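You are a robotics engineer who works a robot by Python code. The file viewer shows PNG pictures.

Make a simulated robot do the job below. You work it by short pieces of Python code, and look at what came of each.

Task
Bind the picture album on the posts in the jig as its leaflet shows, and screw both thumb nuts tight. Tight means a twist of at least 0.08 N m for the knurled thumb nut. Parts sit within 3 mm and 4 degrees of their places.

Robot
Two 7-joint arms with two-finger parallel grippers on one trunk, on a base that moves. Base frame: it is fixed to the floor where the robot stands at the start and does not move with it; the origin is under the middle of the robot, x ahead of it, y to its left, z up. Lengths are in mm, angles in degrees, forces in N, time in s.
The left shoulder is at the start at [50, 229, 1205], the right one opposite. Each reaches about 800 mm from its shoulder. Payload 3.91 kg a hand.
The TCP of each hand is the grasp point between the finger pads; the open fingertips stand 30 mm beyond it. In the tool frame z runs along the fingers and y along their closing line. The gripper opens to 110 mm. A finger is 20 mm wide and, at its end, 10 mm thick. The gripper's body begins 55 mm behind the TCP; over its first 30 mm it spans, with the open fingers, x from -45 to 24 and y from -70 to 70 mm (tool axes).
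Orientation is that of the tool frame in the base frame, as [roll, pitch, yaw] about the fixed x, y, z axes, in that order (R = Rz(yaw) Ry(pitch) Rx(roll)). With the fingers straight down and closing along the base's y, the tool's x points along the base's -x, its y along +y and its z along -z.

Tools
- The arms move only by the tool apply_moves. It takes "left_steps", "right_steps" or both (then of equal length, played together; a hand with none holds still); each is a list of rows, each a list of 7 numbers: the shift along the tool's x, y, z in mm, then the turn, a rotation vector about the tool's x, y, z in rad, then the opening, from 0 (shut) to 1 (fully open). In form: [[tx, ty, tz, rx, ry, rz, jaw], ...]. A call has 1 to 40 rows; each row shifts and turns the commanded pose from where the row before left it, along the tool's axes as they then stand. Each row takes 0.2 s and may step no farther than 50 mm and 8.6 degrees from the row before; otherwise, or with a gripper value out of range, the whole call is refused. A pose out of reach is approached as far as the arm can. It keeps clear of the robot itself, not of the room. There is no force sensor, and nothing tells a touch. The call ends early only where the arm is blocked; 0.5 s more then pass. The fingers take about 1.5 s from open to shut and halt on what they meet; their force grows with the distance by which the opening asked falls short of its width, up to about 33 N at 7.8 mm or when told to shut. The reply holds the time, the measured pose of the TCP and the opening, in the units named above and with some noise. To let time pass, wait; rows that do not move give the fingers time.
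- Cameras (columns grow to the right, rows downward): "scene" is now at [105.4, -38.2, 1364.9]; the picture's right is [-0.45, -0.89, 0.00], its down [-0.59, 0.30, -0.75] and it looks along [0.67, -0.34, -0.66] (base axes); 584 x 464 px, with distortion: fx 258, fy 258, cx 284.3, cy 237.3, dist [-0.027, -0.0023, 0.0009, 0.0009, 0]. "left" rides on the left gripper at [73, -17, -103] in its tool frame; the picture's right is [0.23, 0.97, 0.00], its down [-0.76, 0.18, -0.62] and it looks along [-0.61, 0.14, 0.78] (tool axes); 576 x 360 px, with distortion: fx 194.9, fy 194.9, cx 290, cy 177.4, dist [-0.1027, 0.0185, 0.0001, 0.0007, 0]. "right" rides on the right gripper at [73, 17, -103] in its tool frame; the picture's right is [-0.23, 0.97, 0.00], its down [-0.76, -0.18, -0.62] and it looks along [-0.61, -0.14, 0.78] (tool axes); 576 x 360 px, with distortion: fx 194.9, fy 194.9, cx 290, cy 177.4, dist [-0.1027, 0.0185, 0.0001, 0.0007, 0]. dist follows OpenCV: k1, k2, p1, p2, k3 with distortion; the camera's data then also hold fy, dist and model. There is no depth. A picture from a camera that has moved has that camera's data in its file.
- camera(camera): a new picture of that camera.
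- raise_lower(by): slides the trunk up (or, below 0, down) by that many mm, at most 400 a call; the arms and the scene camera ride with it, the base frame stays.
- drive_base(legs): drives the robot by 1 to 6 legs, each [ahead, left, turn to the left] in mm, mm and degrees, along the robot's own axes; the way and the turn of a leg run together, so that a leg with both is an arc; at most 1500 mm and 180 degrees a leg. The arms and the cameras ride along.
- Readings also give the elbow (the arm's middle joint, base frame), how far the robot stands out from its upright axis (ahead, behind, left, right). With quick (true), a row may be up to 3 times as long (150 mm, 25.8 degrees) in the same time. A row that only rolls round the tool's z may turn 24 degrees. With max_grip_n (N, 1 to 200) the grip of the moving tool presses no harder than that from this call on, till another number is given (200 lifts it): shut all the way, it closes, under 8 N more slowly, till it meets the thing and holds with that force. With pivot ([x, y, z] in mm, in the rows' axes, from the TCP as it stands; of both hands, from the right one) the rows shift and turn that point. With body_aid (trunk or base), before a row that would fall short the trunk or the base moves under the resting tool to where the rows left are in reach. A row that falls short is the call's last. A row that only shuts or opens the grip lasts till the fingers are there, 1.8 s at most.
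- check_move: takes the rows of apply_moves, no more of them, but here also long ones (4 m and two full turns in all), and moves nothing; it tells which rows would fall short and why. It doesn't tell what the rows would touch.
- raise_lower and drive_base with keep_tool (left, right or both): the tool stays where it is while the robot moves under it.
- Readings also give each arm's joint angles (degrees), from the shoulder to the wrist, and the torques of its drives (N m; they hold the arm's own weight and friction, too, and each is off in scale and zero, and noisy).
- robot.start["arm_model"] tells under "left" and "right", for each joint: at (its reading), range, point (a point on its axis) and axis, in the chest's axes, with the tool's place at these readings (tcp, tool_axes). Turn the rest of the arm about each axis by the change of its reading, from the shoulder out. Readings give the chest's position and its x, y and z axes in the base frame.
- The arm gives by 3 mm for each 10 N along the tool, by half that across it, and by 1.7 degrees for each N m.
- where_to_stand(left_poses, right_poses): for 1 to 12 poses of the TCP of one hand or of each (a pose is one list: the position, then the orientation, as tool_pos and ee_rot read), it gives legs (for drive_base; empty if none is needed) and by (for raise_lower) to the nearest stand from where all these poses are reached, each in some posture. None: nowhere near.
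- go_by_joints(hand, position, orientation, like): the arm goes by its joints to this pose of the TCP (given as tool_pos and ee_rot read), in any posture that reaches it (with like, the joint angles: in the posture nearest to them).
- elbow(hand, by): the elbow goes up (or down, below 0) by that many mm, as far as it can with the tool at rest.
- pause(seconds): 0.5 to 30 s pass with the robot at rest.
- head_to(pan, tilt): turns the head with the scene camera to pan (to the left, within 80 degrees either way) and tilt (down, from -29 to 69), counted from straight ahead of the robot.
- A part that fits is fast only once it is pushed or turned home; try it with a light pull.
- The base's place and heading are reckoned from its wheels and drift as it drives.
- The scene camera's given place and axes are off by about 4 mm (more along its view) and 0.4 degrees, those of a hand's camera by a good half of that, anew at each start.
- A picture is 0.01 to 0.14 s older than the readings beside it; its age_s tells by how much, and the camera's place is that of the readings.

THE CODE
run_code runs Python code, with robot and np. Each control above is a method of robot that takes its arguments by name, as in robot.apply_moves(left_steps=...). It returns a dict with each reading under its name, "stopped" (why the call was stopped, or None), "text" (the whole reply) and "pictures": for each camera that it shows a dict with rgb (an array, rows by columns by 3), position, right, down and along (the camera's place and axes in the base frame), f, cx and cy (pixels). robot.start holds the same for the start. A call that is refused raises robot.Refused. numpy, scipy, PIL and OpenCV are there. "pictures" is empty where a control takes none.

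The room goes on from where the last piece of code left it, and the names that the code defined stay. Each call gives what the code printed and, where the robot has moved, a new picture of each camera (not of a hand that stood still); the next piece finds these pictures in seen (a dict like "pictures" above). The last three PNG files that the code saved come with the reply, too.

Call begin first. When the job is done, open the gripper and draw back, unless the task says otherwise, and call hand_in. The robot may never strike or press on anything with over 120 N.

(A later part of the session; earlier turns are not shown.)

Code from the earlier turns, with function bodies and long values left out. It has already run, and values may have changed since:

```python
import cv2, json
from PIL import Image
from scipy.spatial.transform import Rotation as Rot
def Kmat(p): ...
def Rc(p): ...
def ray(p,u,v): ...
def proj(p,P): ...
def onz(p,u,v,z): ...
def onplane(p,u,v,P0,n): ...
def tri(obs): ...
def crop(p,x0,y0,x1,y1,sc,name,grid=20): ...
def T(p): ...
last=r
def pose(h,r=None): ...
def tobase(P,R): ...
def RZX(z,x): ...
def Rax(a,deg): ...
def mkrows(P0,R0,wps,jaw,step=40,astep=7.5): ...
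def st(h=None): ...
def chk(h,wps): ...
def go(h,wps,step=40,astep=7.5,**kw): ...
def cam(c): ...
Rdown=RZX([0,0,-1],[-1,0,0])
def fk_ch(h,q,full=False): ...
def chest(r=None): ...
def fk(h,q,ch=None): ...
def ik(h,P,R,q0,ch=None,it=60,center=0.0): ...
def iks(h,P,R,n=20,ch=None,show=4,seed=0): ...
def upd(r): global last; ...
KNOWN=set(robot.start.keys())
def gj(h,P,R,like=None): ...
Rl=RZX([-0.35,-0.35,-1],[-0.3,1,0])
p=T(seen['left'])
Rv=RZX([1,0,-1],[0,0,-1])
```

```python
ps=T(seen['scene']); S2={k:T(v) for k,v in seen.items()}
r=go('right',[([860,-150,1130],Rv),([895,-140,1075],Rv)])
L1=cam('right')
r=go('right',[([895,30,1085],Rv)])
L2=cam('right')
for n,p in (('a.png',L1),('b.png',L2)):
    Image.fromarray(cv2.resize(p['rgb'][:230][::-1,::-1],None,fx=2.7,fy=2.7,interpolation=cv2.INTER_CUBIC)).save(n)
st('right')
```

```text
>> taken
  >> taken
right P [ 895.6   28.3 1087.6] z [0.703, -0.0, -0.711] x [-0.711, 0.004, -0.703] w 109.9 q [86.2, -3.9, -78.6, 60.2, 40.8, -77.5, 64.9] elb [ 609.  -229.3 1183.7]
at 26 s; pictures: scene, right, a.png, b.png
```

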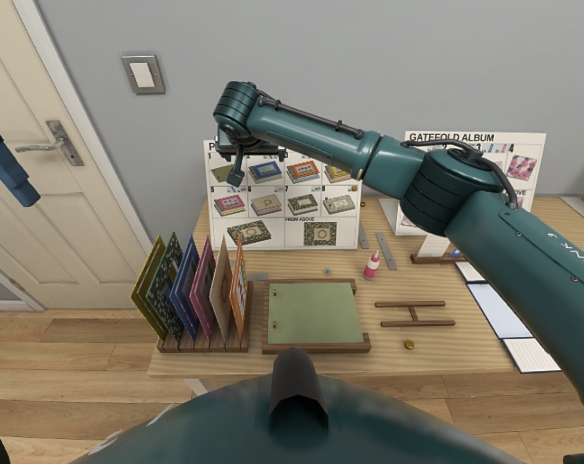

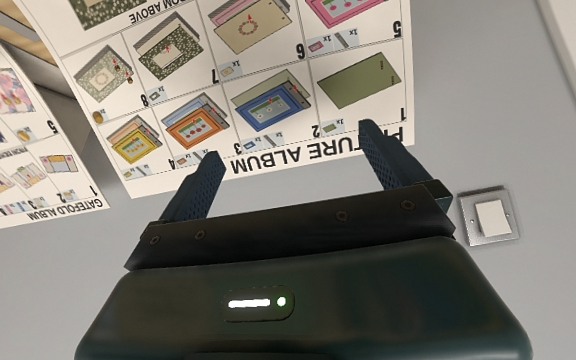

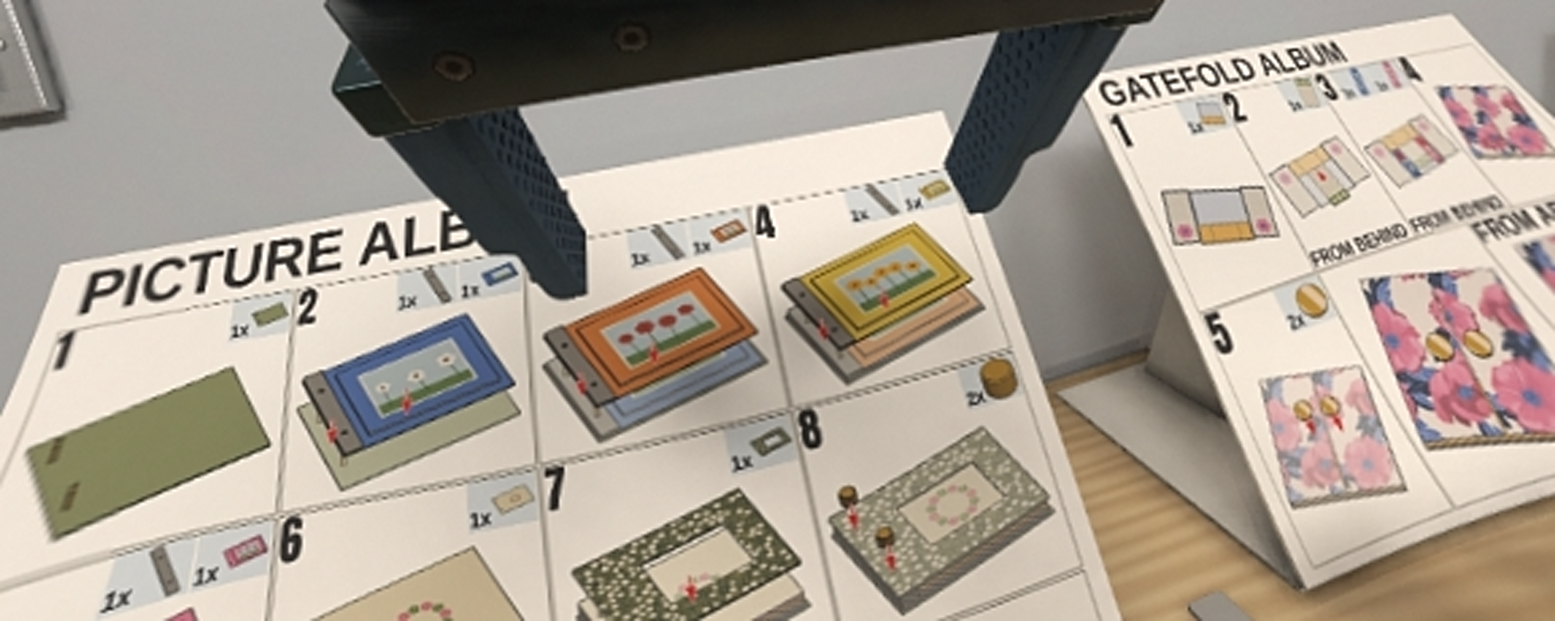

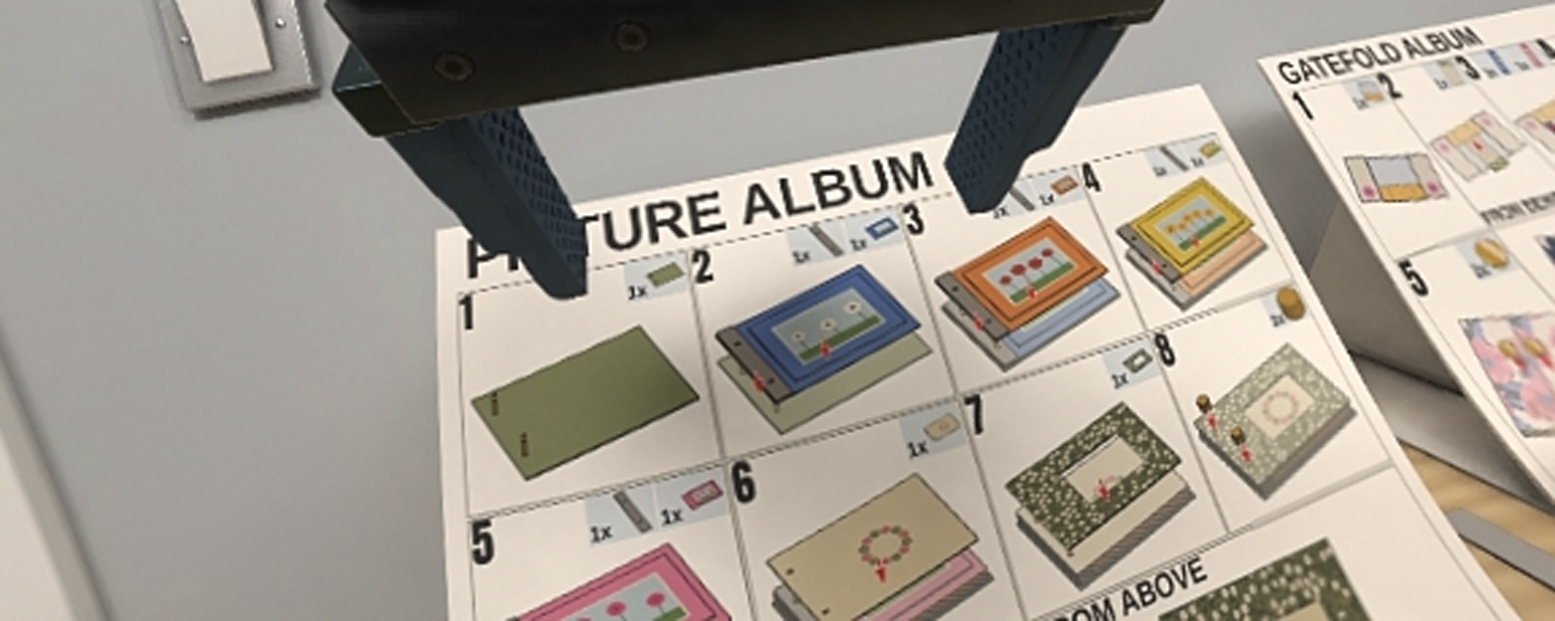

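```python
KNOWN.add('taken')
def upd(r):
    global last
    if 'left_tool_pos' in r: last=r
    if r.get('stopped'): print('STOPPED:',r['stopped'])
    for l in r['text'].split('\n'):
        if l.split(':')[0] in KNOWN or 'joints allow' in l: continue
        print('  >>',l)
    return r
# leaflet plane from the two views
def f2(u,v): return (575-(u/2.7-0.31),229-(v/2.7-0.31))
A,ea=tri([(L1,*f2(62,265)),(L2,*f2(437,229))]); B,eb=tri([(L1,*f2(945,112)),(L2,*f2(1201,85))]); Cc,ec=tri([(L1,*f2(548,466)),(L2,*f2(965,395))])
print(A,ea,B,eb,Cc,ec)
Rv=RZX([1,0,-1.2],[0,0,-1])
r=go('right',[([870,0,1085],Rv),([890,-20,1015],Rv)])
L3=cam('right')
r=go('right',[([890,-130,1015],Rv)])
L4=cam('right')
for n,p in (('a.png',L3),('b.png',L4)):
    Image.fromarray(cv2.resize(p['rgb'][:230][::-1,::-1],None,fx=2.7,fy=2.7,interpolation=cv2.INTER_CUBIC)).save(n)
st('right')
```

```text
[1014.4  167.  1064.1] [0.09, 0.09] [1020.6 -254.  1060.7] [0.77, 0.77] [958.8 -46.2 960. ] [0.38, 0.38]
right P [ 889.5 -132.3 1014.4] z [0.641, 0.003, -0.767] x [-0.767, 0.0, -0.641] w 109.9 q [77.0, 23.2, -79.0, 81.5, 43.3, -72.5, 60.9] elb [ 590.2 -375.1 1143.8]
at 29 s; pictures: scene, right, a.png, b.png
```

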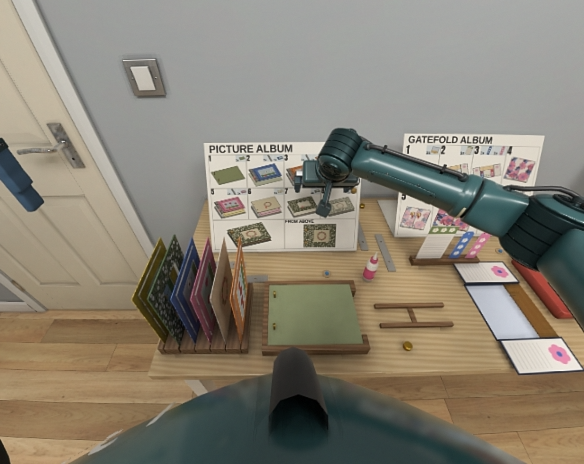

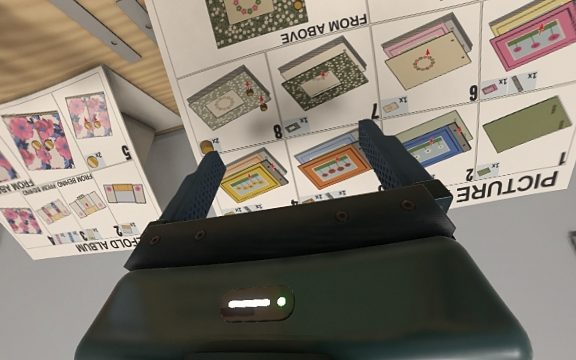

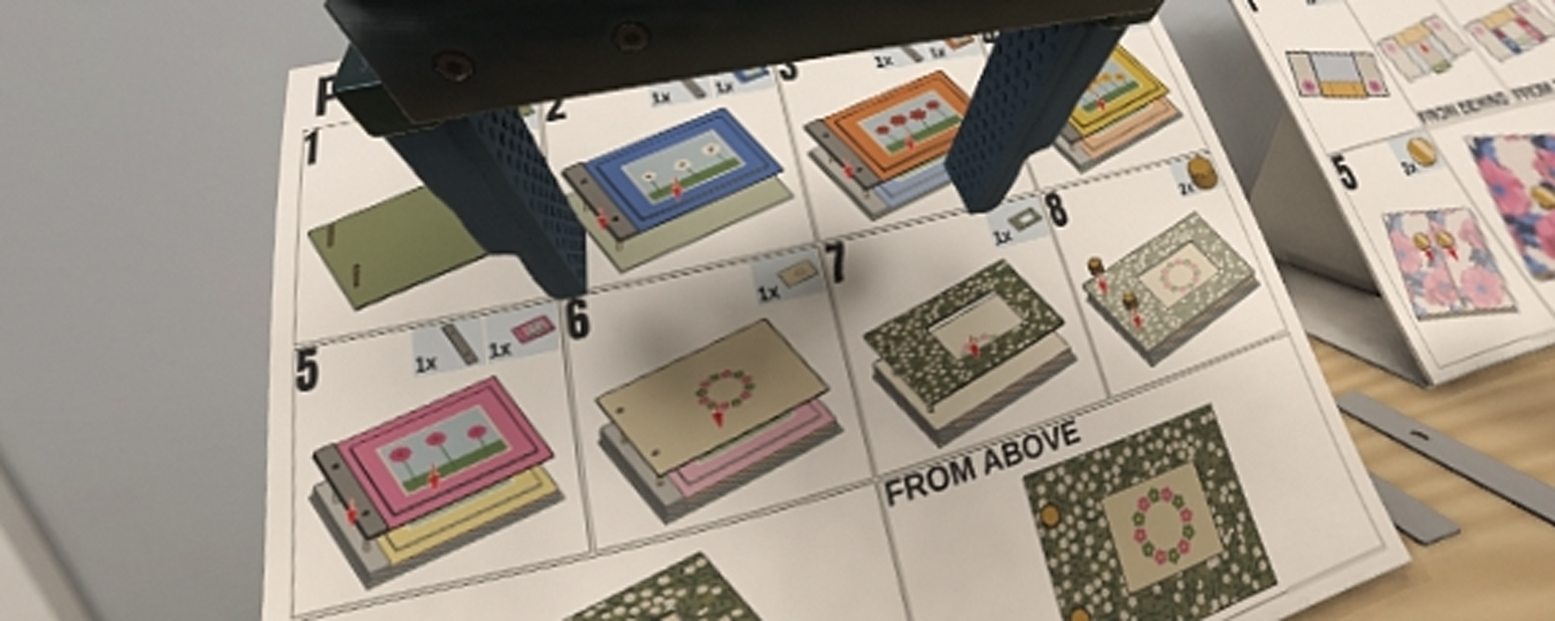

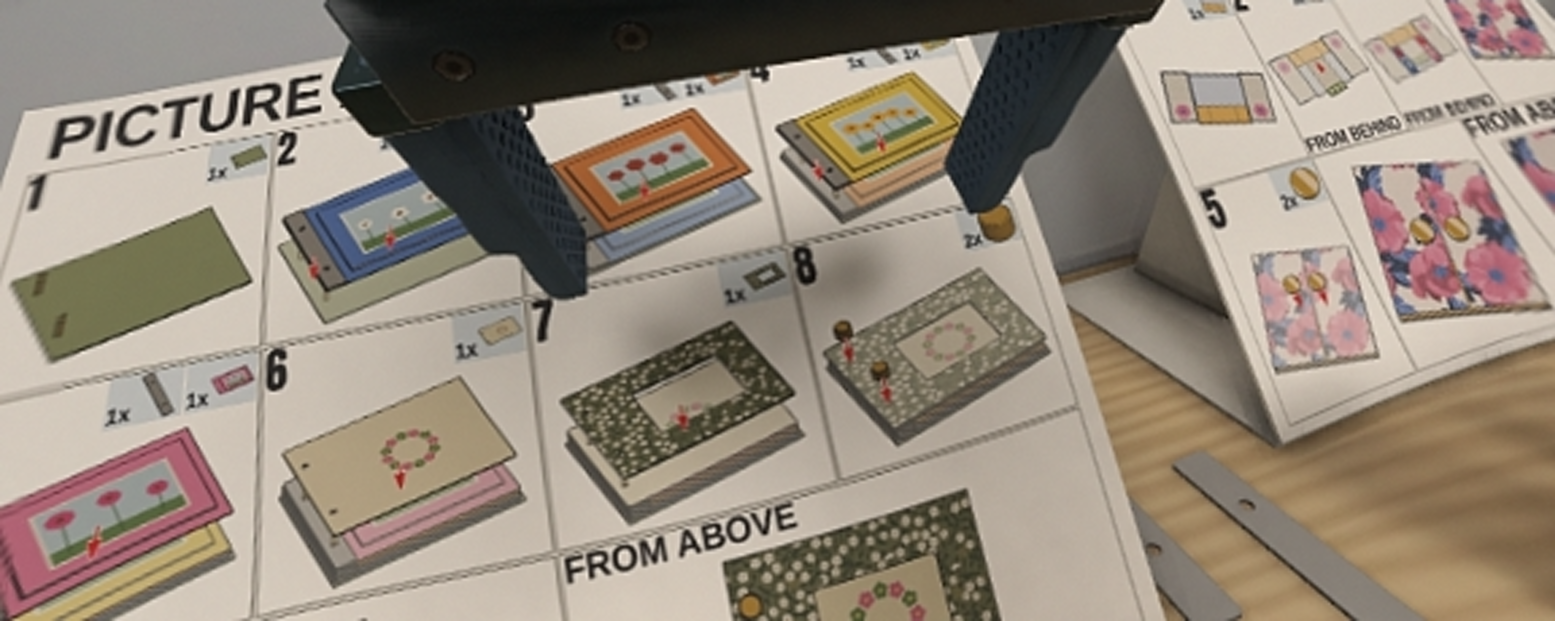

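```python
def showh(p,n,sc=2.7,rows=240):
    Image.fromarray(cv2.resize(p['rgb'][:rows][::-1,::-1],None,fx=sc,fy=sc,interpolation=cv2.INTER_CUBIC)).save(n)
Rd2=RZX([0.35,0,-1],[-1,0,0])
r=go('right',[([850,-200,1080],Rv),([830,-300,1040],Rd2)])
V1=cam('right'); showh(V1,'a.png')
r=go('right',[([780,-300,980],Rdown)])
V2=cam('right'); showh(V2,'b.png'); st('right')
```

```text
right P [ 780.4 -300.2  979.3] z [0.002, -0.003, -1.0] x [-1.0, 0.003, -0.002] w 109.9 q [76.0, 43.8, -74.5, 83.9, 79.2, -94.6, 38.6] elb [ 532.8 -468.8 1150.2]
at 31 s; pictures: scene, right, a.png, b.png
```

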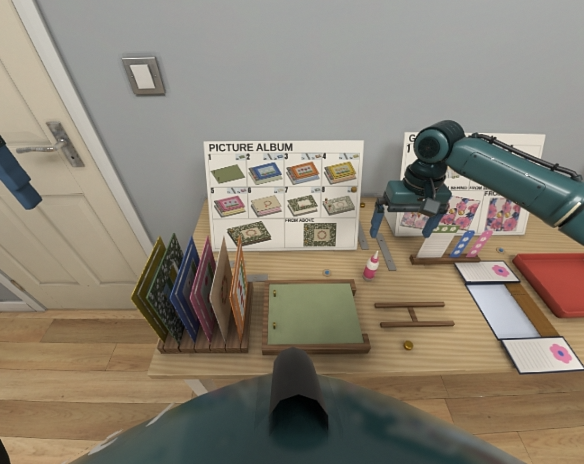

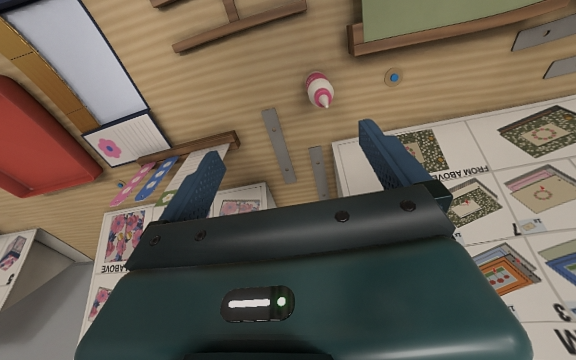

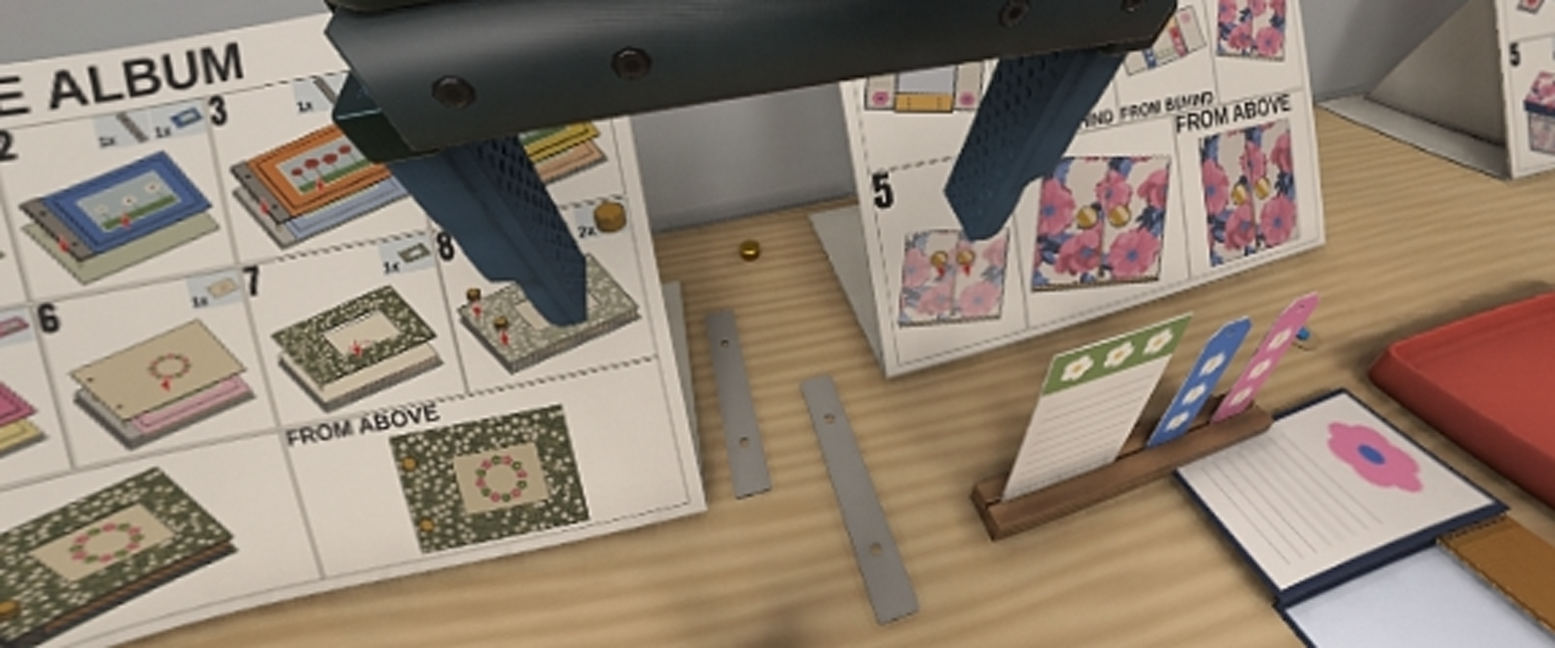

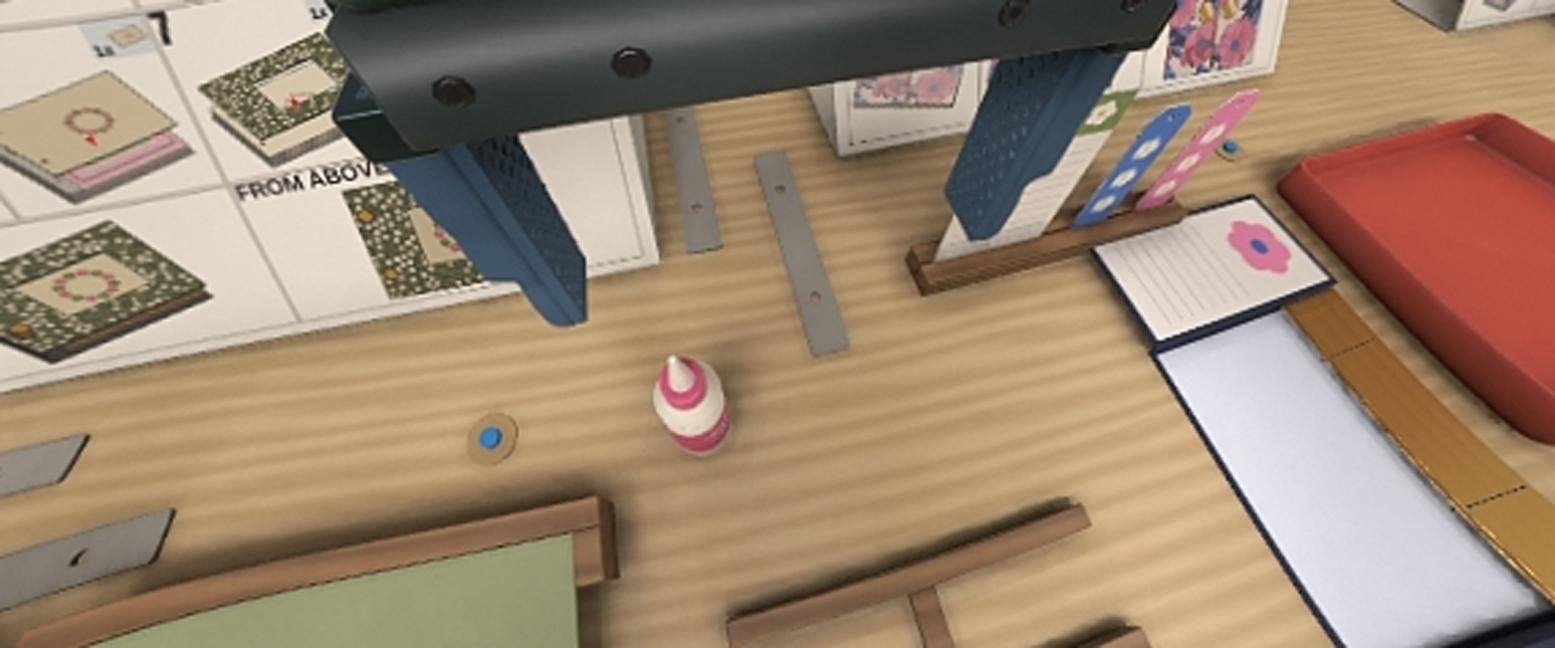

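```python
def planeview(p,O,U,V,ur,vr,sc,name=None,grid=20,lab=True):
    # picture columns along U (ur[0]..ur[1]), rows along V
    us=np.arange(ur[0],ur[1],np.sign(ur[1]-ur[0])/sc); vs=np.arange(vr[0],vr[1],np.sign(vr[1]-vr[0])/sc)
    uu,vv=np.meshgrid(us,vs); P=np.array(O,float)+uu[...,None]*np.array(U,float)+vv[...,None]*np.array(V,float)
    Pf=P.reshape(-1,3); px=proj(p,Pf); c=(Pf-p['position'])@Rc(p).T
    px[(c[:,2]<5)|((c[:,0]**2+c[:,1]**2)>c[:,2]**2*5.5)]=-10
    px=px.reshape(uu.shape+(2,)).astype(np.float32)
    a=cv2.remap(p['rgb'],px[...,0],px[...,1],cv2.INTER_CUBIC)
    raw=a.copy()
    if grid:
        for g in range(int(np.ceil(min(ur)/grid))*grid,int(max(ur))+1,grid):
            X=int(round(abs(g-ur[0])*sc)); cv2.line(a,(X,0),(X,8),(255,0,0),1); cv2.putText(a,str(g),(X-14,20),0,0.38,(255,0,0),1)
            for g2 in range(int(np.ceil(min(vr)/grid))*grid,int(max(vr))+1,grid):
                Y=int(round(abs(g2-vr[0])*sc)); cv2.circle(a,(X,Y),1,(0,255,255),-1)
        for g in range(int(np.ceil(min(vr)/grid))*grid,int(max(vr))+1,grid):
            Y=int(round(abs(g-vr[0])*sc)); cv2.line(a,(0,Y),(8,Y),(255,0,0),1); cv2.putText(a,str(g),(10,Y+4),0,0.38,(255,0,0),1)
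    if name: Image.fromarray(a).save(name)
    return a if grid else raw
def top(p,z,xr,yr,sc,name=None,grid=20):
    return planeview(p,[0,0,z],[0,1,0],[1,0,0],(max(yr),min(yr)),(max(xr),min(xr)),sc,name,grid)
r=go('right',[([680,-300,980],Rdown)]); V3=cam('right')
r=go('right',[([660,-130,980],Rdown)]); V4=cam('right')
r=go('right',[([740,-90,960],Rdown)]); V5=cam('right')
showh(V3,'a.png');showh(V4,'b.png');showh(V5,'c.png')
```

```text
at 35 s; pictures: scene, right, a.png, b.png, c.png
```

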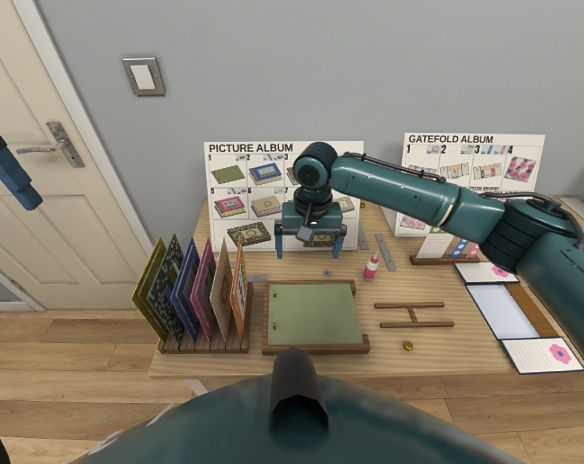

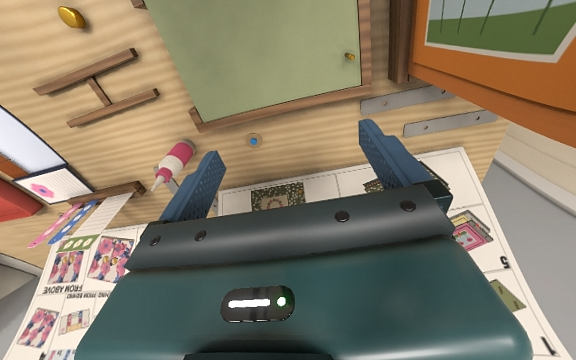

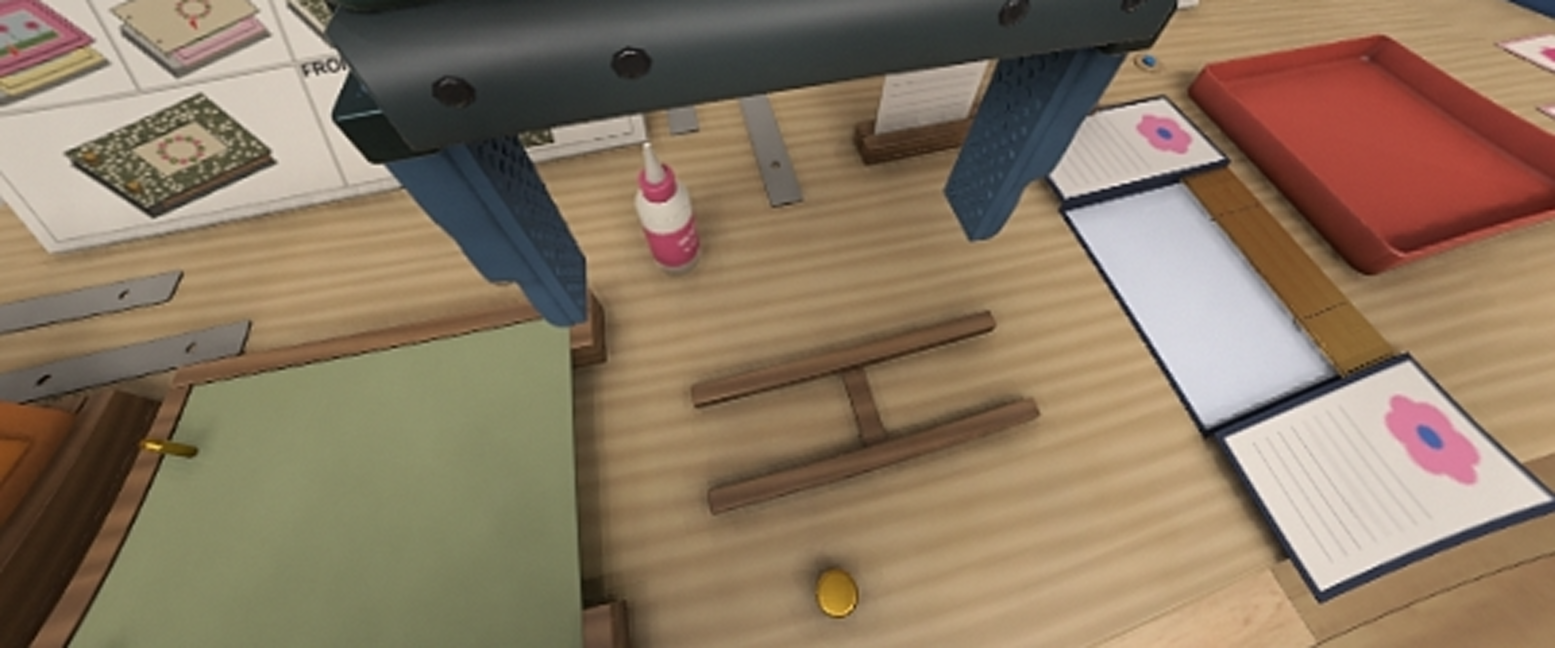

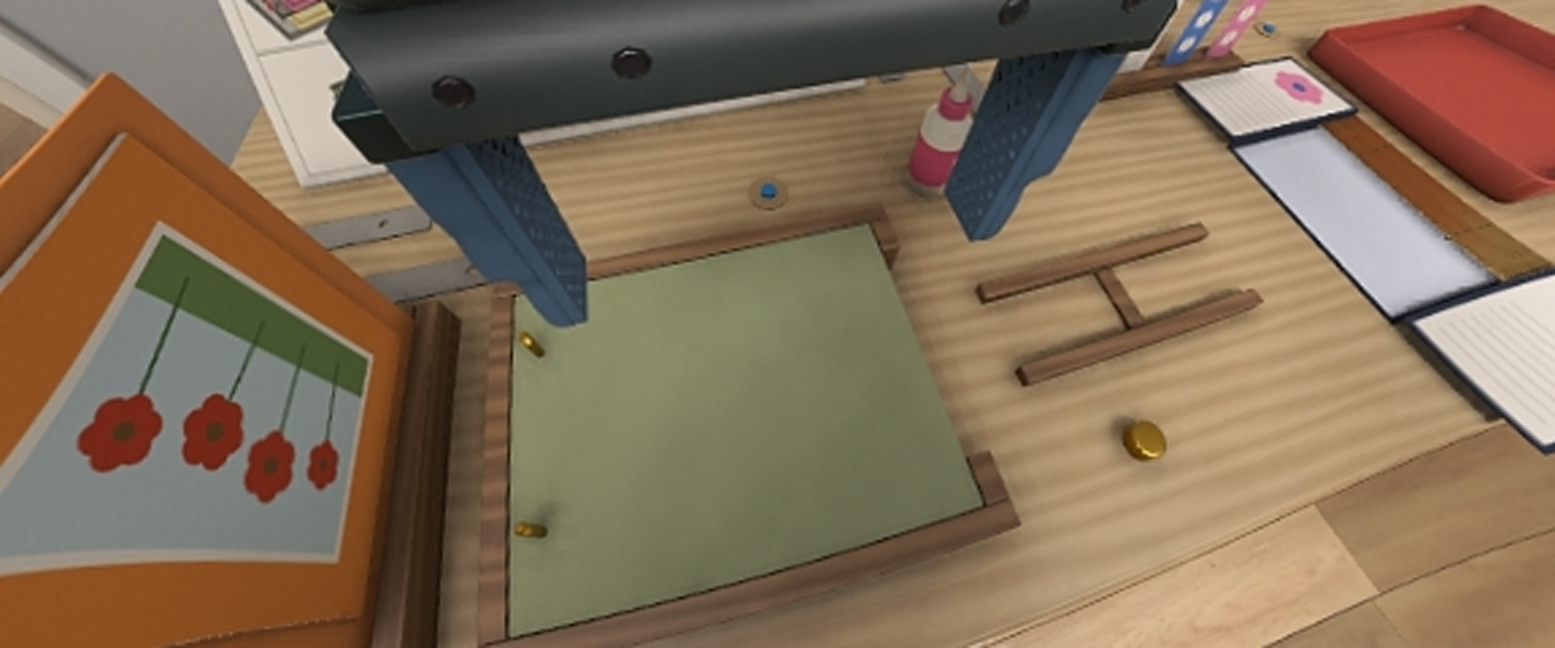

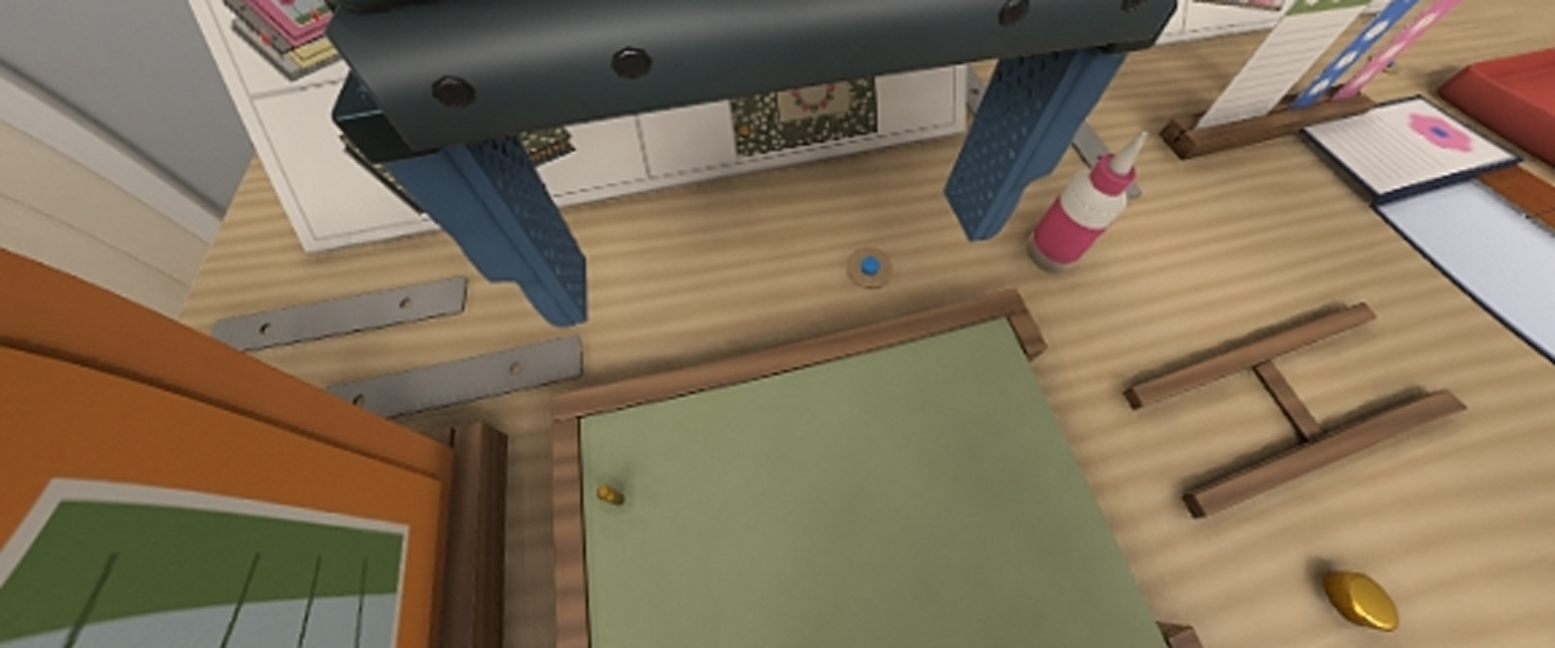

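```python
def f3(u,v,rows=240,sc=2.7): return (575-((u+0.5)/sc-0.5),rows-1-((v+0.5)/sc-0.5))
def t3(n,*o):
    X,e=tri([(p,*f3(u,v)) for p,u,v in o]); print(n,X,e); return X
t3('blue',(V2,490,438),(V4,768,190),(V5,870,266))
t3('spC hole',(V2,80,556),(V3,191,348),(V5,516,368))
t3('spD hole',(V3,124,294),(V4,383,223),(V5,405,302))
t3('spA hole',(V1,875,548),(V2,815,297),(V3,775,164))
t3('spA hole2',(V1,829,418),(V2,780,189))
t3('spB hole',(V1,743,441),(V2,697,208))
t3('spB hole2',(V1,725,343),(V2,681,120))
t3('cover far right',(V2,574,534),(V4,870,225),(V5,1006,318))
t3('cover far left',(V3,189,386),(V4,515,296),(V5,580,418))
t3('post far tip',(V3,143,445),(V4,525,338),(V5,603,492))
t3('post far base',(V3,192,451),(V4,540,351),(V5,618,498))
t3('jig far right top',(V2,598,497),(V4,881,204),(V5,1018,290))
t3('nut top',(V3,837,594),(V4,1147,441),(V5,1366,602))
a=top(V4,820,(560,800),(-260,60),4,'a.png')
a=top(V3,797,(540,860),(-460,-60),3.5,'b.png')
```

```text
blue [ 787.7 -157.7  801.2] [0.14, 1.4, 1.36]
spC hole [772.8  36.3 797.3] [0.56, 0.77, 0.79]
spD hole [822.4 100.4 798. ] [0.52, 1.48, 1.55]
spA hole [ 828.3 -337.7  799. ] [2.16, 1.32, 1.64]
spA hole2 [ 918.8 -339.   781.9] [1.41, 1.41]
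spB hole [ 924.4 -279.6  770. ] [1.43, 1.43]
spB hole2 [ 996.8 -279.7  786.9] [1.33, 1.33]
cover far right [ 734.1 -205.6  824.2] [0.53, 1.36, 1.12]
cover far left [733.6  -5.2 826.6] [0.59, 1.09, 1.51]
post far tip [699.  -19.1 848. ] [0.48, 1.6, 1.54]
post far base [700.2 -18.8 825.1] [0.69, 1.2, 1.85]
jig far right top [ 745.7 -217.   826. ] [0.84, 0.83, 0.82]
nut top [ 586.9 -308.3  804.9] [1.21, 0.77, 1.62]
at 35 s; pictures: a.png, b.png
```

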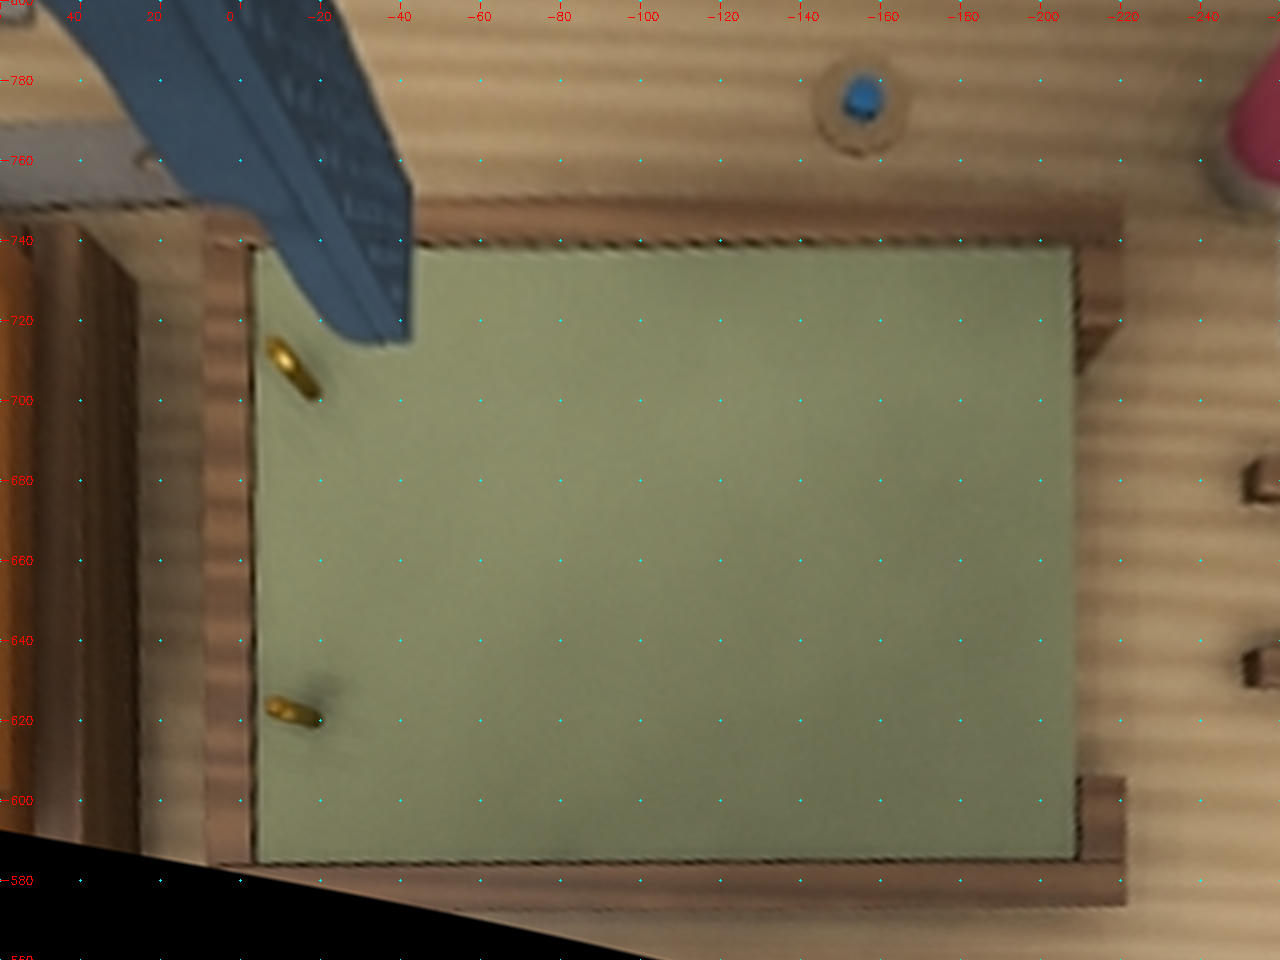

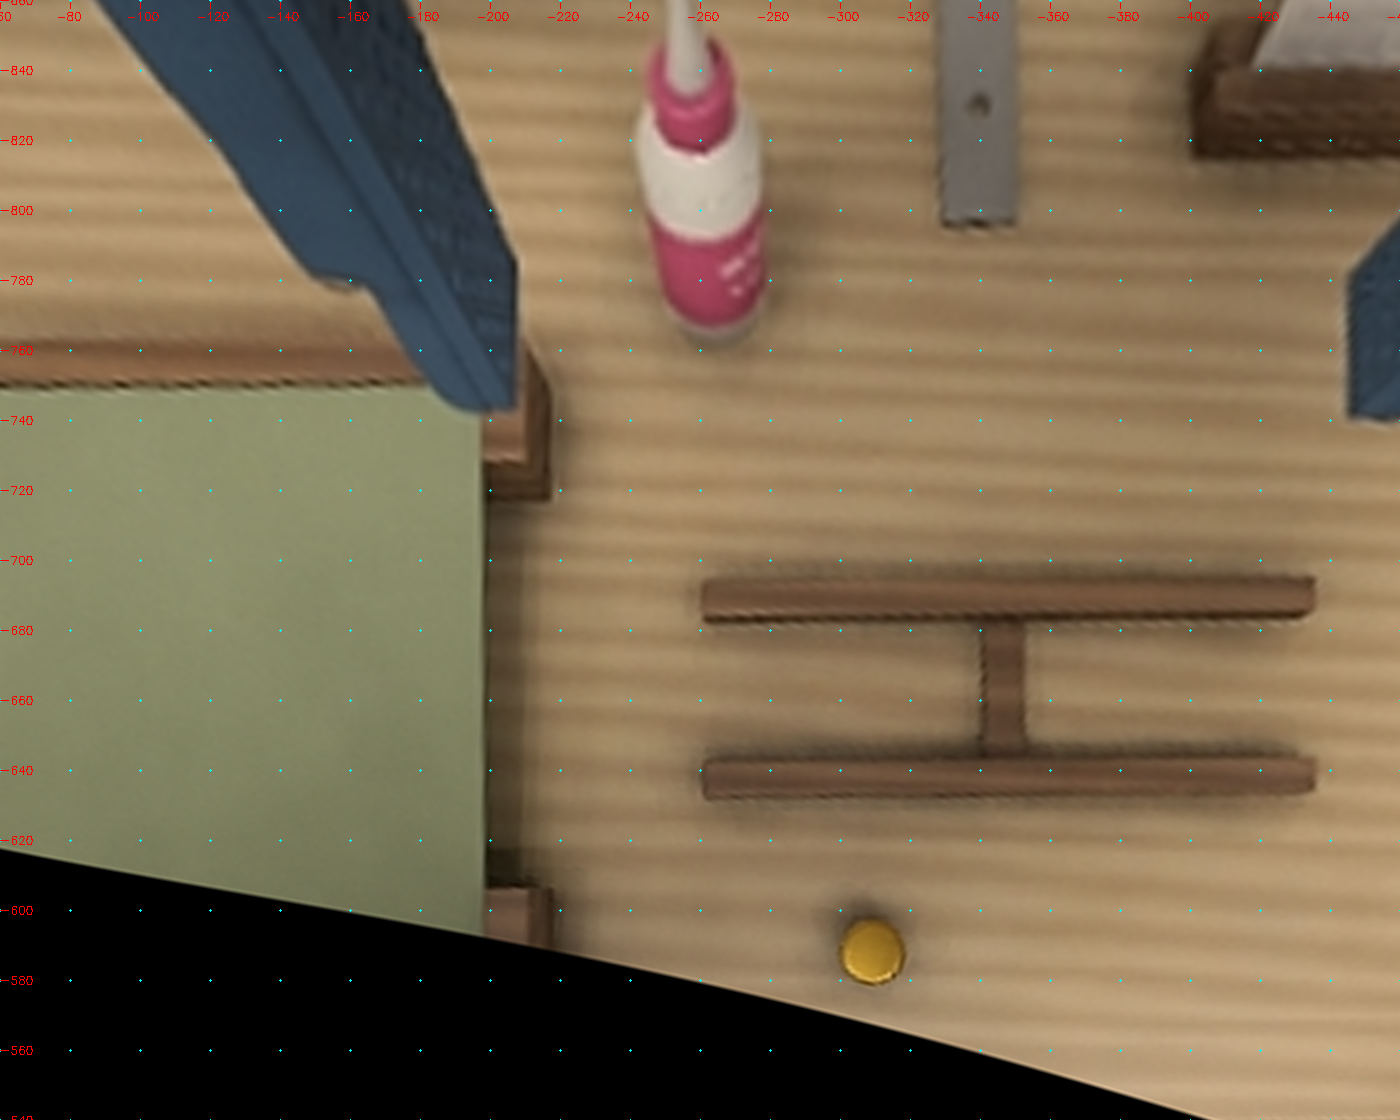

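```python
ims=[]
for i in range(8):
    rr=robot.camera(camera='right'); p=T(rr['pictures']['right']); ims.append(p)
    g=cv2.cvtColor(p['rgb'][:120],cv2.COLOR_RGB2GRAY).astype(np.float32); g0=cv2.cvtColor(ims[0]['rgb'][:120],cv2.COLOR_RGB2GRAY).astype(np.float32)
    print(p['position'],np.round(p['along'],4).tolist(),np.round(cv2.phaseCorrelate(g0,g)[0],2).tolist(),p['age_s'],list(rr.keys())[:6])
g0=cv2.cvtColor(V5['rgb'][:120],cv2.COLOR_RGB2GRAY).astype(np.float32)
print(V5['position'],np.round(V5['along'],4).tolist(),cv2.phaseCorrelate(g0,g))
for i in range(6):
    upd(robot.pause(seconds=0.5)); P,R=pose('right'); print(P,np.round(R[:,2],4).tolist(),chest()[0],last['right_joint torques'])
```

```text
[ 665.2  -71.6 1062.5] [0.6059, -0.1393, -0.7832] [0.0, 0.0] 0.031 ['stopped', 'text', 'taken', 'pictures']
[ 665.2  -71.6 1062.5] [0.6059, -0.1393, -0.7832] [0.01, -0.0] 0.031 ['stopped', 'text', 'taken', 'pictures']
[ 665.2  -71.6 1062.5] [0.6059, -0.1393, -0.7832] [0.0, 0.01] 0.031 ['stopped', 'text', 'taken', 'pictures']
[ 665.2  -71.6 1062.5] [0.6059, -0.1393, -0.7832] [0.0, 0.01] 0.031 ['stopped', 'text', 'taken', 'pictures']
[ 665.2  -71.6 1062.5] [0.6059, -0.1393, -0.7832] [-0.0, -0.01] 0.031 ['stopped', 'text', 'taken', 'pictures']
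[ 665.2  -71.6 1062.5] [0.6059, -0.1393, -0.7832] [0.01, -0.0] 0.031 ['stopped', 'text', 'taken', 'pictures']
[ 665.2  -71.6 1062.5] [0.6059, -0.1393, -0.7832] [0.01, 0.01] 0.031 ['stopped', 'text', 'taken', 'pictures']
[ 665.2  -71.6 1062.5] [0.6059, -0.1393, -0.7832] [0.01, -0.01] 0.031 ['stopped', 'text', 'taken', 'pictures']
[ 665.2  -71.6 1062.5] [0.6059, -0.1393, -0.7832] ((-0.00014875885477749762, -0.005793204737308599), 0.9879988308306094)
[738.3 -89.9 960.3] [0.0, -0.0017, -1.0] [ 252.2  -39.8 1203.3] [14.24, 0.18, 5.84, 1.19, 0.05, 0.17, 0.11]
[738.2 -89.9 960.2] [0.0, -0.0017, -1.0] [ 252.2  -39.8 1203.3] [14.61, 0.09, 5.97, 0.89, 0.03, 0.12, 0.08]
[738.3 -90.  960.2] [0.0, -0.0017, -1.0] [ 252.2  -39.8 1203.3] [14.65, -0.33, 5.97, 0.93, 0.05, 0.16, 0.12]
[738.3 -90.  960.2] [0.0, -0.0017, -1.0] [ 252.2  -39.8 1203.3] [14.55, -0.47, 5.98, 1.16, 0.06, 0.13, 0.11]
[738.2 -89.9 960.2] [0.0, -0.0017, -1.0] [ 252.2  -39.8 1203.3] [14.66, -0.6, 5.81, 1.01, 0.06, 0.16, 0.09]
[738.2 -89.9 960.2] [0.0, -0.0017, -1.0] [ 252.2  -39.8 1203.3] [14.48, -0.44, 5.96, 1.08, 0.06, 0.14, 0.09]
at 38 s; pictures: scene
```

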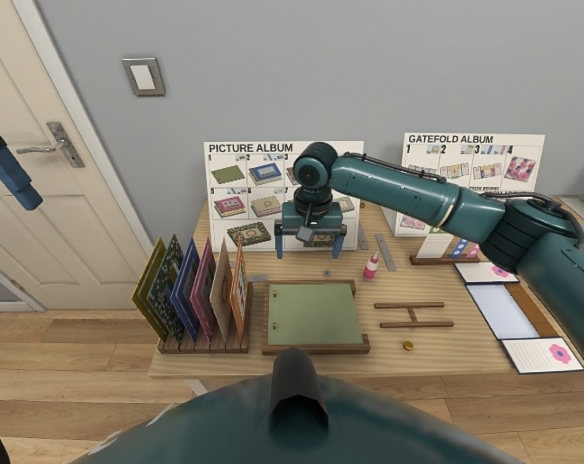

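```python
def simpath(h,q0,wps,ch=None,step=25,astep=8,verbose=True):
    P,R,_=fk(h,q0,ch); q=np.array(q0,float); worst=1e9; werr=0
    for P1,R1 in wps:
        P1=np.array(P1,float); rv=Rot.from_matrix(R.T@R1).as_rotvec()
        n=int(max(1,np.linalg.norm(P1-P)/step,np.degrees(np.linalg.norm(rv))/astep))
        for i in range(1,n+1):
            q,e,m=ik(h,P+(P1-P)*i/n,R@Rot.from_rotvec(rv*i/n).as_matrix(),q,ch,it=14,center=0.15)
            worst=min(worst,m);werr=max(werr,e)
        P,R=P1,R1
        if verbose: print('   ',P1,'q',np.round(q),'elb',np.round(fk(h,q,ch)[2][3]),'e %.1f m %.0f'%(e,m))
    return q,worst,werr
def Ryaw(a): return Rax('z',a)@Rdown     # a=0: camera on the robot's side
def Rplace(th,camnear=True): return RZX([0,np.cos(np.radians(th)),-np.sin(np.radians(th))],[-1 if camnear else 1,0,0])
for stand in [(300,50,1200),(330,20,1260)]:
    ch=(np.array(stand,float),np.eye(3))
    for near,y0,sg in [(True,180,1),(True,180,-1),(False,0,1),(False,0,-1)]:
        print(stand,near,y0,sg)
        q,e,m=ik('right',[660,207,1000],Ryaw(y0),[76,20,-75,84,79,-95,-141 if y0 else 39],ch,center=0.3); print('   pick',np.round(q),e,m)
        wps=[([660,207,1080],Ryaw(y0)),([660,-100,1100],Ryaw(y0+90*sg)),([660,-200,1100],Ryaw(y0+180*sg)),([660,-200,950],Rplace(14,near)),([660,-200,872],Rplace(14,near))]
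        print(simpath('right',q,wps,ch)[1:])
```

```text
(300, 50, 1200) True 180 1
   pick [ 93. -12. -95.  79.  94. -85. -88.] 9.603090771984193e-13 10.520687275360855
    [ 660.  207. 1080.] q [102. -12. -89.  78. 102. -91. -90.] elb [ 642.  -93. 1261.] e 0.0 m 11
    [ 660. -100. 1100.] q [  86.   42.  -67.  122.   98. -109. -172.] elb [ 591. -375. 1190.] e 90.5 m 0
    [ 660. -200. 1100.] q [  66.   39.  -39.  105.  105. -115. -172.] elb [ 583. -365. 1113.] e 707.8 m 0
    [ 660. -200.  950.] q [   8.    8.   32.   97.   97. -115. -172.] elb [ 411. -232.  900.] e 877.8 m 0
    [ 660. -200.  872.] q [  -0.   24.   13.   88.  100. -103.    0.] elb [ 369. -310.  919.] e 0.0 m 12
(0.0, np.float64(993.1112466481477))
(300, 50, 1200) True 180 -1
   pick [ 93. -12. -95.  79.  94. -85. -88.] 9.603090771984193e-13 10.520687275360855
    [ 660.  207. 1080.] q [102. -12. -89.  78. 102. -91. -90.] elb [ 642.  -93. 1261.] e 0.0 m 11
    [ 660. -100. 1100.] q [113.  45. -97. 122. 108. -89. -15.] elb [ 565. -385. 1287.] e 0.0 m 22
    [ 660. -200. 1100.] q [113.  64. -98. 124. 106. -95.  60.] elb [ 493. -448. 1258.] e 0.0 m 20
    [ 660. -200.  950.] q [ 50.  78. -82. 100. 164. -61. -26.] elb [ 417. -478. 1147.] e 5.2 m 0
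    [ 660. -200.  872.] q [ 28.  68. -64.  88. 157. -64. -30.] elb [ 422. -459. 1086.] e 0.0 m 7
(0.0, np.float64(5.193633774338678))
(300, 50, 1200) False 0 1
   pick [ 93. -12. -95.  79.  94. -85.  92.] 2.3375066483581433e-13 10.506959622408573
    [ 660.  207. 1080.] q [102. -12. -89.  78. 102. -91.  90.] elb [ 642.  -93. 1262.] e 0.0 m 11
    [ 660. -100. 1100.] q [108.  46. -92. 122. 106. -93. -14.] elb [ 570. -386. 1271.] e 0.0 m 22
    [ 660. -200. 1100.] q [ 108.   64.  -92.  124.  105.  -97. -120.] elb [ 497. -449. 1248.] e 0.0 m 18
    [ 660. -200.  950.] q [  -2.   56.   -8.  100.  131.  -77. -172.] elb [ 365. -434. 1023.] e 39.7 m 0
    [ 660. -200.  872.] q [   0.   23.   14.   88.   99. -104. -172.] elb [ 370. -306.  917.] e 38.5 m 0
(0.0, np.float64(86.71207417748305))
(300, 50, 1200) False 0 -1
   pick [ 93. -12. -95.  79.  94. -85.  92.] 2.3375066483581433e-13 10.506959622408573
    [ 660.  207. 1080.] q [102. -12. -89.  78. 102. -91.  90.] elb [ 642.  -93. 1262.] e 0.0 m 11
    [ 660. -100. 1100.] q [ 120.   44. -106.  122.  111.  -84.  163.] elb [ 557. -381. 1313.] e 0.0 m 9
    [ 660. -200. 1100.] q [ 170.   13. -147.  133.  163.  -43.  172.] elb [ 419. -240. 1497.] e 425.3 m 0
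    [ 660. -200.  950.] q [ 64.  78. -99. 100. 164. -61. 151.] elb [ 426. -478. 1160.] e 39.0 m 0
    [ 660. -200.  872.] q [ 36.  69. -75.  88. 162. -63. 147.] elb [ 432. -461. 1098.] e 0.0 m 2
(0.0, np.float64(490.0029271592012))
(330, 20, 1260) True 180 1
   pick [ 82. -18. -96.  76.  83. -85. -85.] 3.967554293716161e-13 4.616496331098354
    [ 660.  207. 1080.] q [ 92. -18. -90.  77.  92. -90. -85.] elb [ 668.  -94. 1270.] e 0.0 m 5
    [ 660. -100. 1100.] q [  94.   41.  -88.  128.   95.  -92. -172.] elb [ 626. -398. 1278.] e 53.8 m 0
    [ 660. -200. 1100.] q [  74.   60.  -65.  133.   91. -103. -172.] elb [ 547. -468. 1221.] e 585.5 m 0
    [ 660. -200.  950.] q [ 16.  70. -52. 100. 153. -58. -25.] elb [ 425. -495. 1148.] e 0.0 m 11
    [ 660. -200.  872.] q [  6.  55. -40.  85. 139. -66. -26.] elb [ 414. -456. 1075.] e 0.0 m 25
(0.0, np.float64(830.4551295558421))
(330, 20, 1260) True 180 -1
   pick [ 82. -18. -96.  76.  83. -85. -85.] 3.967554293716161e-13 4.616496331098354
    [ 660.  207. 1080.] q [ 92. -18. -90.  77.  92. -90. -85.] elb [ 668.  -94. 1270.] e 0.0 m 5
    [ 660. -100. 1100.] q [104.  41. -98. 128.  99. -84.  -4.] elb [ 621. -397. 1317.] e 0.0 m 16
    [ 660. -200. 1100.] q [103.  62. -98. 133.  97. -89.  70.] elb [ 538. -475. 1293.] e 0.0 m 11
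    [ 660. -200.  950.] q [ 36.  73. -77. 100. 163. -55. -33.] elb [ 447. -500. 1174.] e 0.0 m 1
    [ 660. -200.  872.] q [ 16.  60. -57.  85. 151. -62. -33.] elb [ 437. -470. 1101.] e 0.0 m 13
(1.3983546861744287, np.float64(1.0874970453849906e-12))
(330, 20, 1260) False 0 1
   pick [ 82. -18. -95.  76.  83. -86.  95.] 7.198343910040789e-13 4.640284590886612
    [ 660.  207. 1080.] q [ 92. -18. -90.  77.  92. -90.  95.] elb [ 668.  -94. 1269.] e 0.0 m 5
    [ 660. -100. 1100.] q [101.  41. -96. 128.  98. -86.  -3.] elb [ 622. -398. 1307.] e 0.0 m 16
    [ 660. -200. 1100.] q [ 100.   63.  -94.  133.   97.  -90. -110.] elb [ 538. -475. 1287.] e 0.0 m 11
    [ 660. -200.  950.] q [  -9.   36.    3.  100.  112.  -87. -172.] elb [ 360. -391. 1009.] e 32.7 m 0
    [ 660. -200.  872.] q [  -5.   17.   13.   85.   93. -102. -172.] elb [ 374. -306.  965.] e 84.0 m 0
(0.0, np.float64(83.98431671196468))
(330, 20, 1260) False 0 -1
   pick [ 82. -18. -95.  76.  83. -86.  95.] 7.198343910040789e-13 4.640284590886612
    [ 660.  207. 1080.] q [ 92. -18. -90.  77.  92. -90.  95.] elb [ 668.  -94. 1269.] e 0.0 m 5
    [ 660. -100. 1100.] q [ 112.   39. -107.  128.  102.  -78.  172.] elb [ 615. -391. 1351.] e 15.0 m 0
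    [ 660. -200. 1100.] q [ 167.    2. -147.  141.  164.  -24.  172.] elb [ 466. -211. 1559.] e 413.7 m 0
    [ 660. -200.  950.] q [ 46.  73. -89. 100. 164. -55. 144.] elb [ 457. -500. 1185.] e 23.7 m 0
    [ 660. -200.  872.] q [ 24.  62. -69.  85. 158. -60. 142.] elb [ 452. -474. 1116.] e 0.0 m 6
(0.0, np.float64(613.7876967432372))
at 38 s; pictures: none, as the robot has not moved
```

```python
r=go('right',[([700,-200,1080],Rdown)])
r=upd(robot.drive_base(legs=[[45,70,0]])); print(last['robot x, y, heading'],chest()[0])
upd(robot.head_to(pan=0,tilt=50))
st()
# does a row of zeros keep the pose?
for i in range(2):
    upd(robot.apply_moves(right_steps=[[0,0,0,0,0,0,1.0]]*2)); print(pose('right')[0],chest()[0])
for i in range(3):
    upd(robot.apply_moves(right_steps=[[1,0,0,0,0,0,1.0]])); print(pose('right')[0],chest()[0])
```

```text
[285.0, -90.2, -23.1] [ 296.3   31.  1203.4]
left P [ 654.5  402.5 1199. ] z [0.007, -0.0, -1.0] x [-1.0, 0.003, -0.007] w 110.1 q [130.4, 74.6, -100.6, 109.1, -69.9, 112.8, -142.6] elb [ 424.2  552.3 1264.6]
right P [ 745.9 -126.6 1078.2] z [0.0, -0.002, -1.0] x [-1.0, -0.005, -0.0] w 109.9 q [88.3, 39.7, -75.8, 103.3, 91.7, -103.0, 63.5] elb [ 598.  -382.5 1196. ]
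[ 745.9 -126.6 1078.2] [ 296.3   31.  1203.4]
[ 745.9 -126.6 1078.2] [ 296.3   31.  1203.4]
[ 744.7 -127.5 1077.3] [ 296.3   31.  1203.4]
[ 743.6 -127.9 1078.3] [ 296.2   30.9 1203.4]
[ 742.9 -128.  1078. ] [ 296.2   31.  1203.4]
at 45 s; pictures: scene, right, left
```

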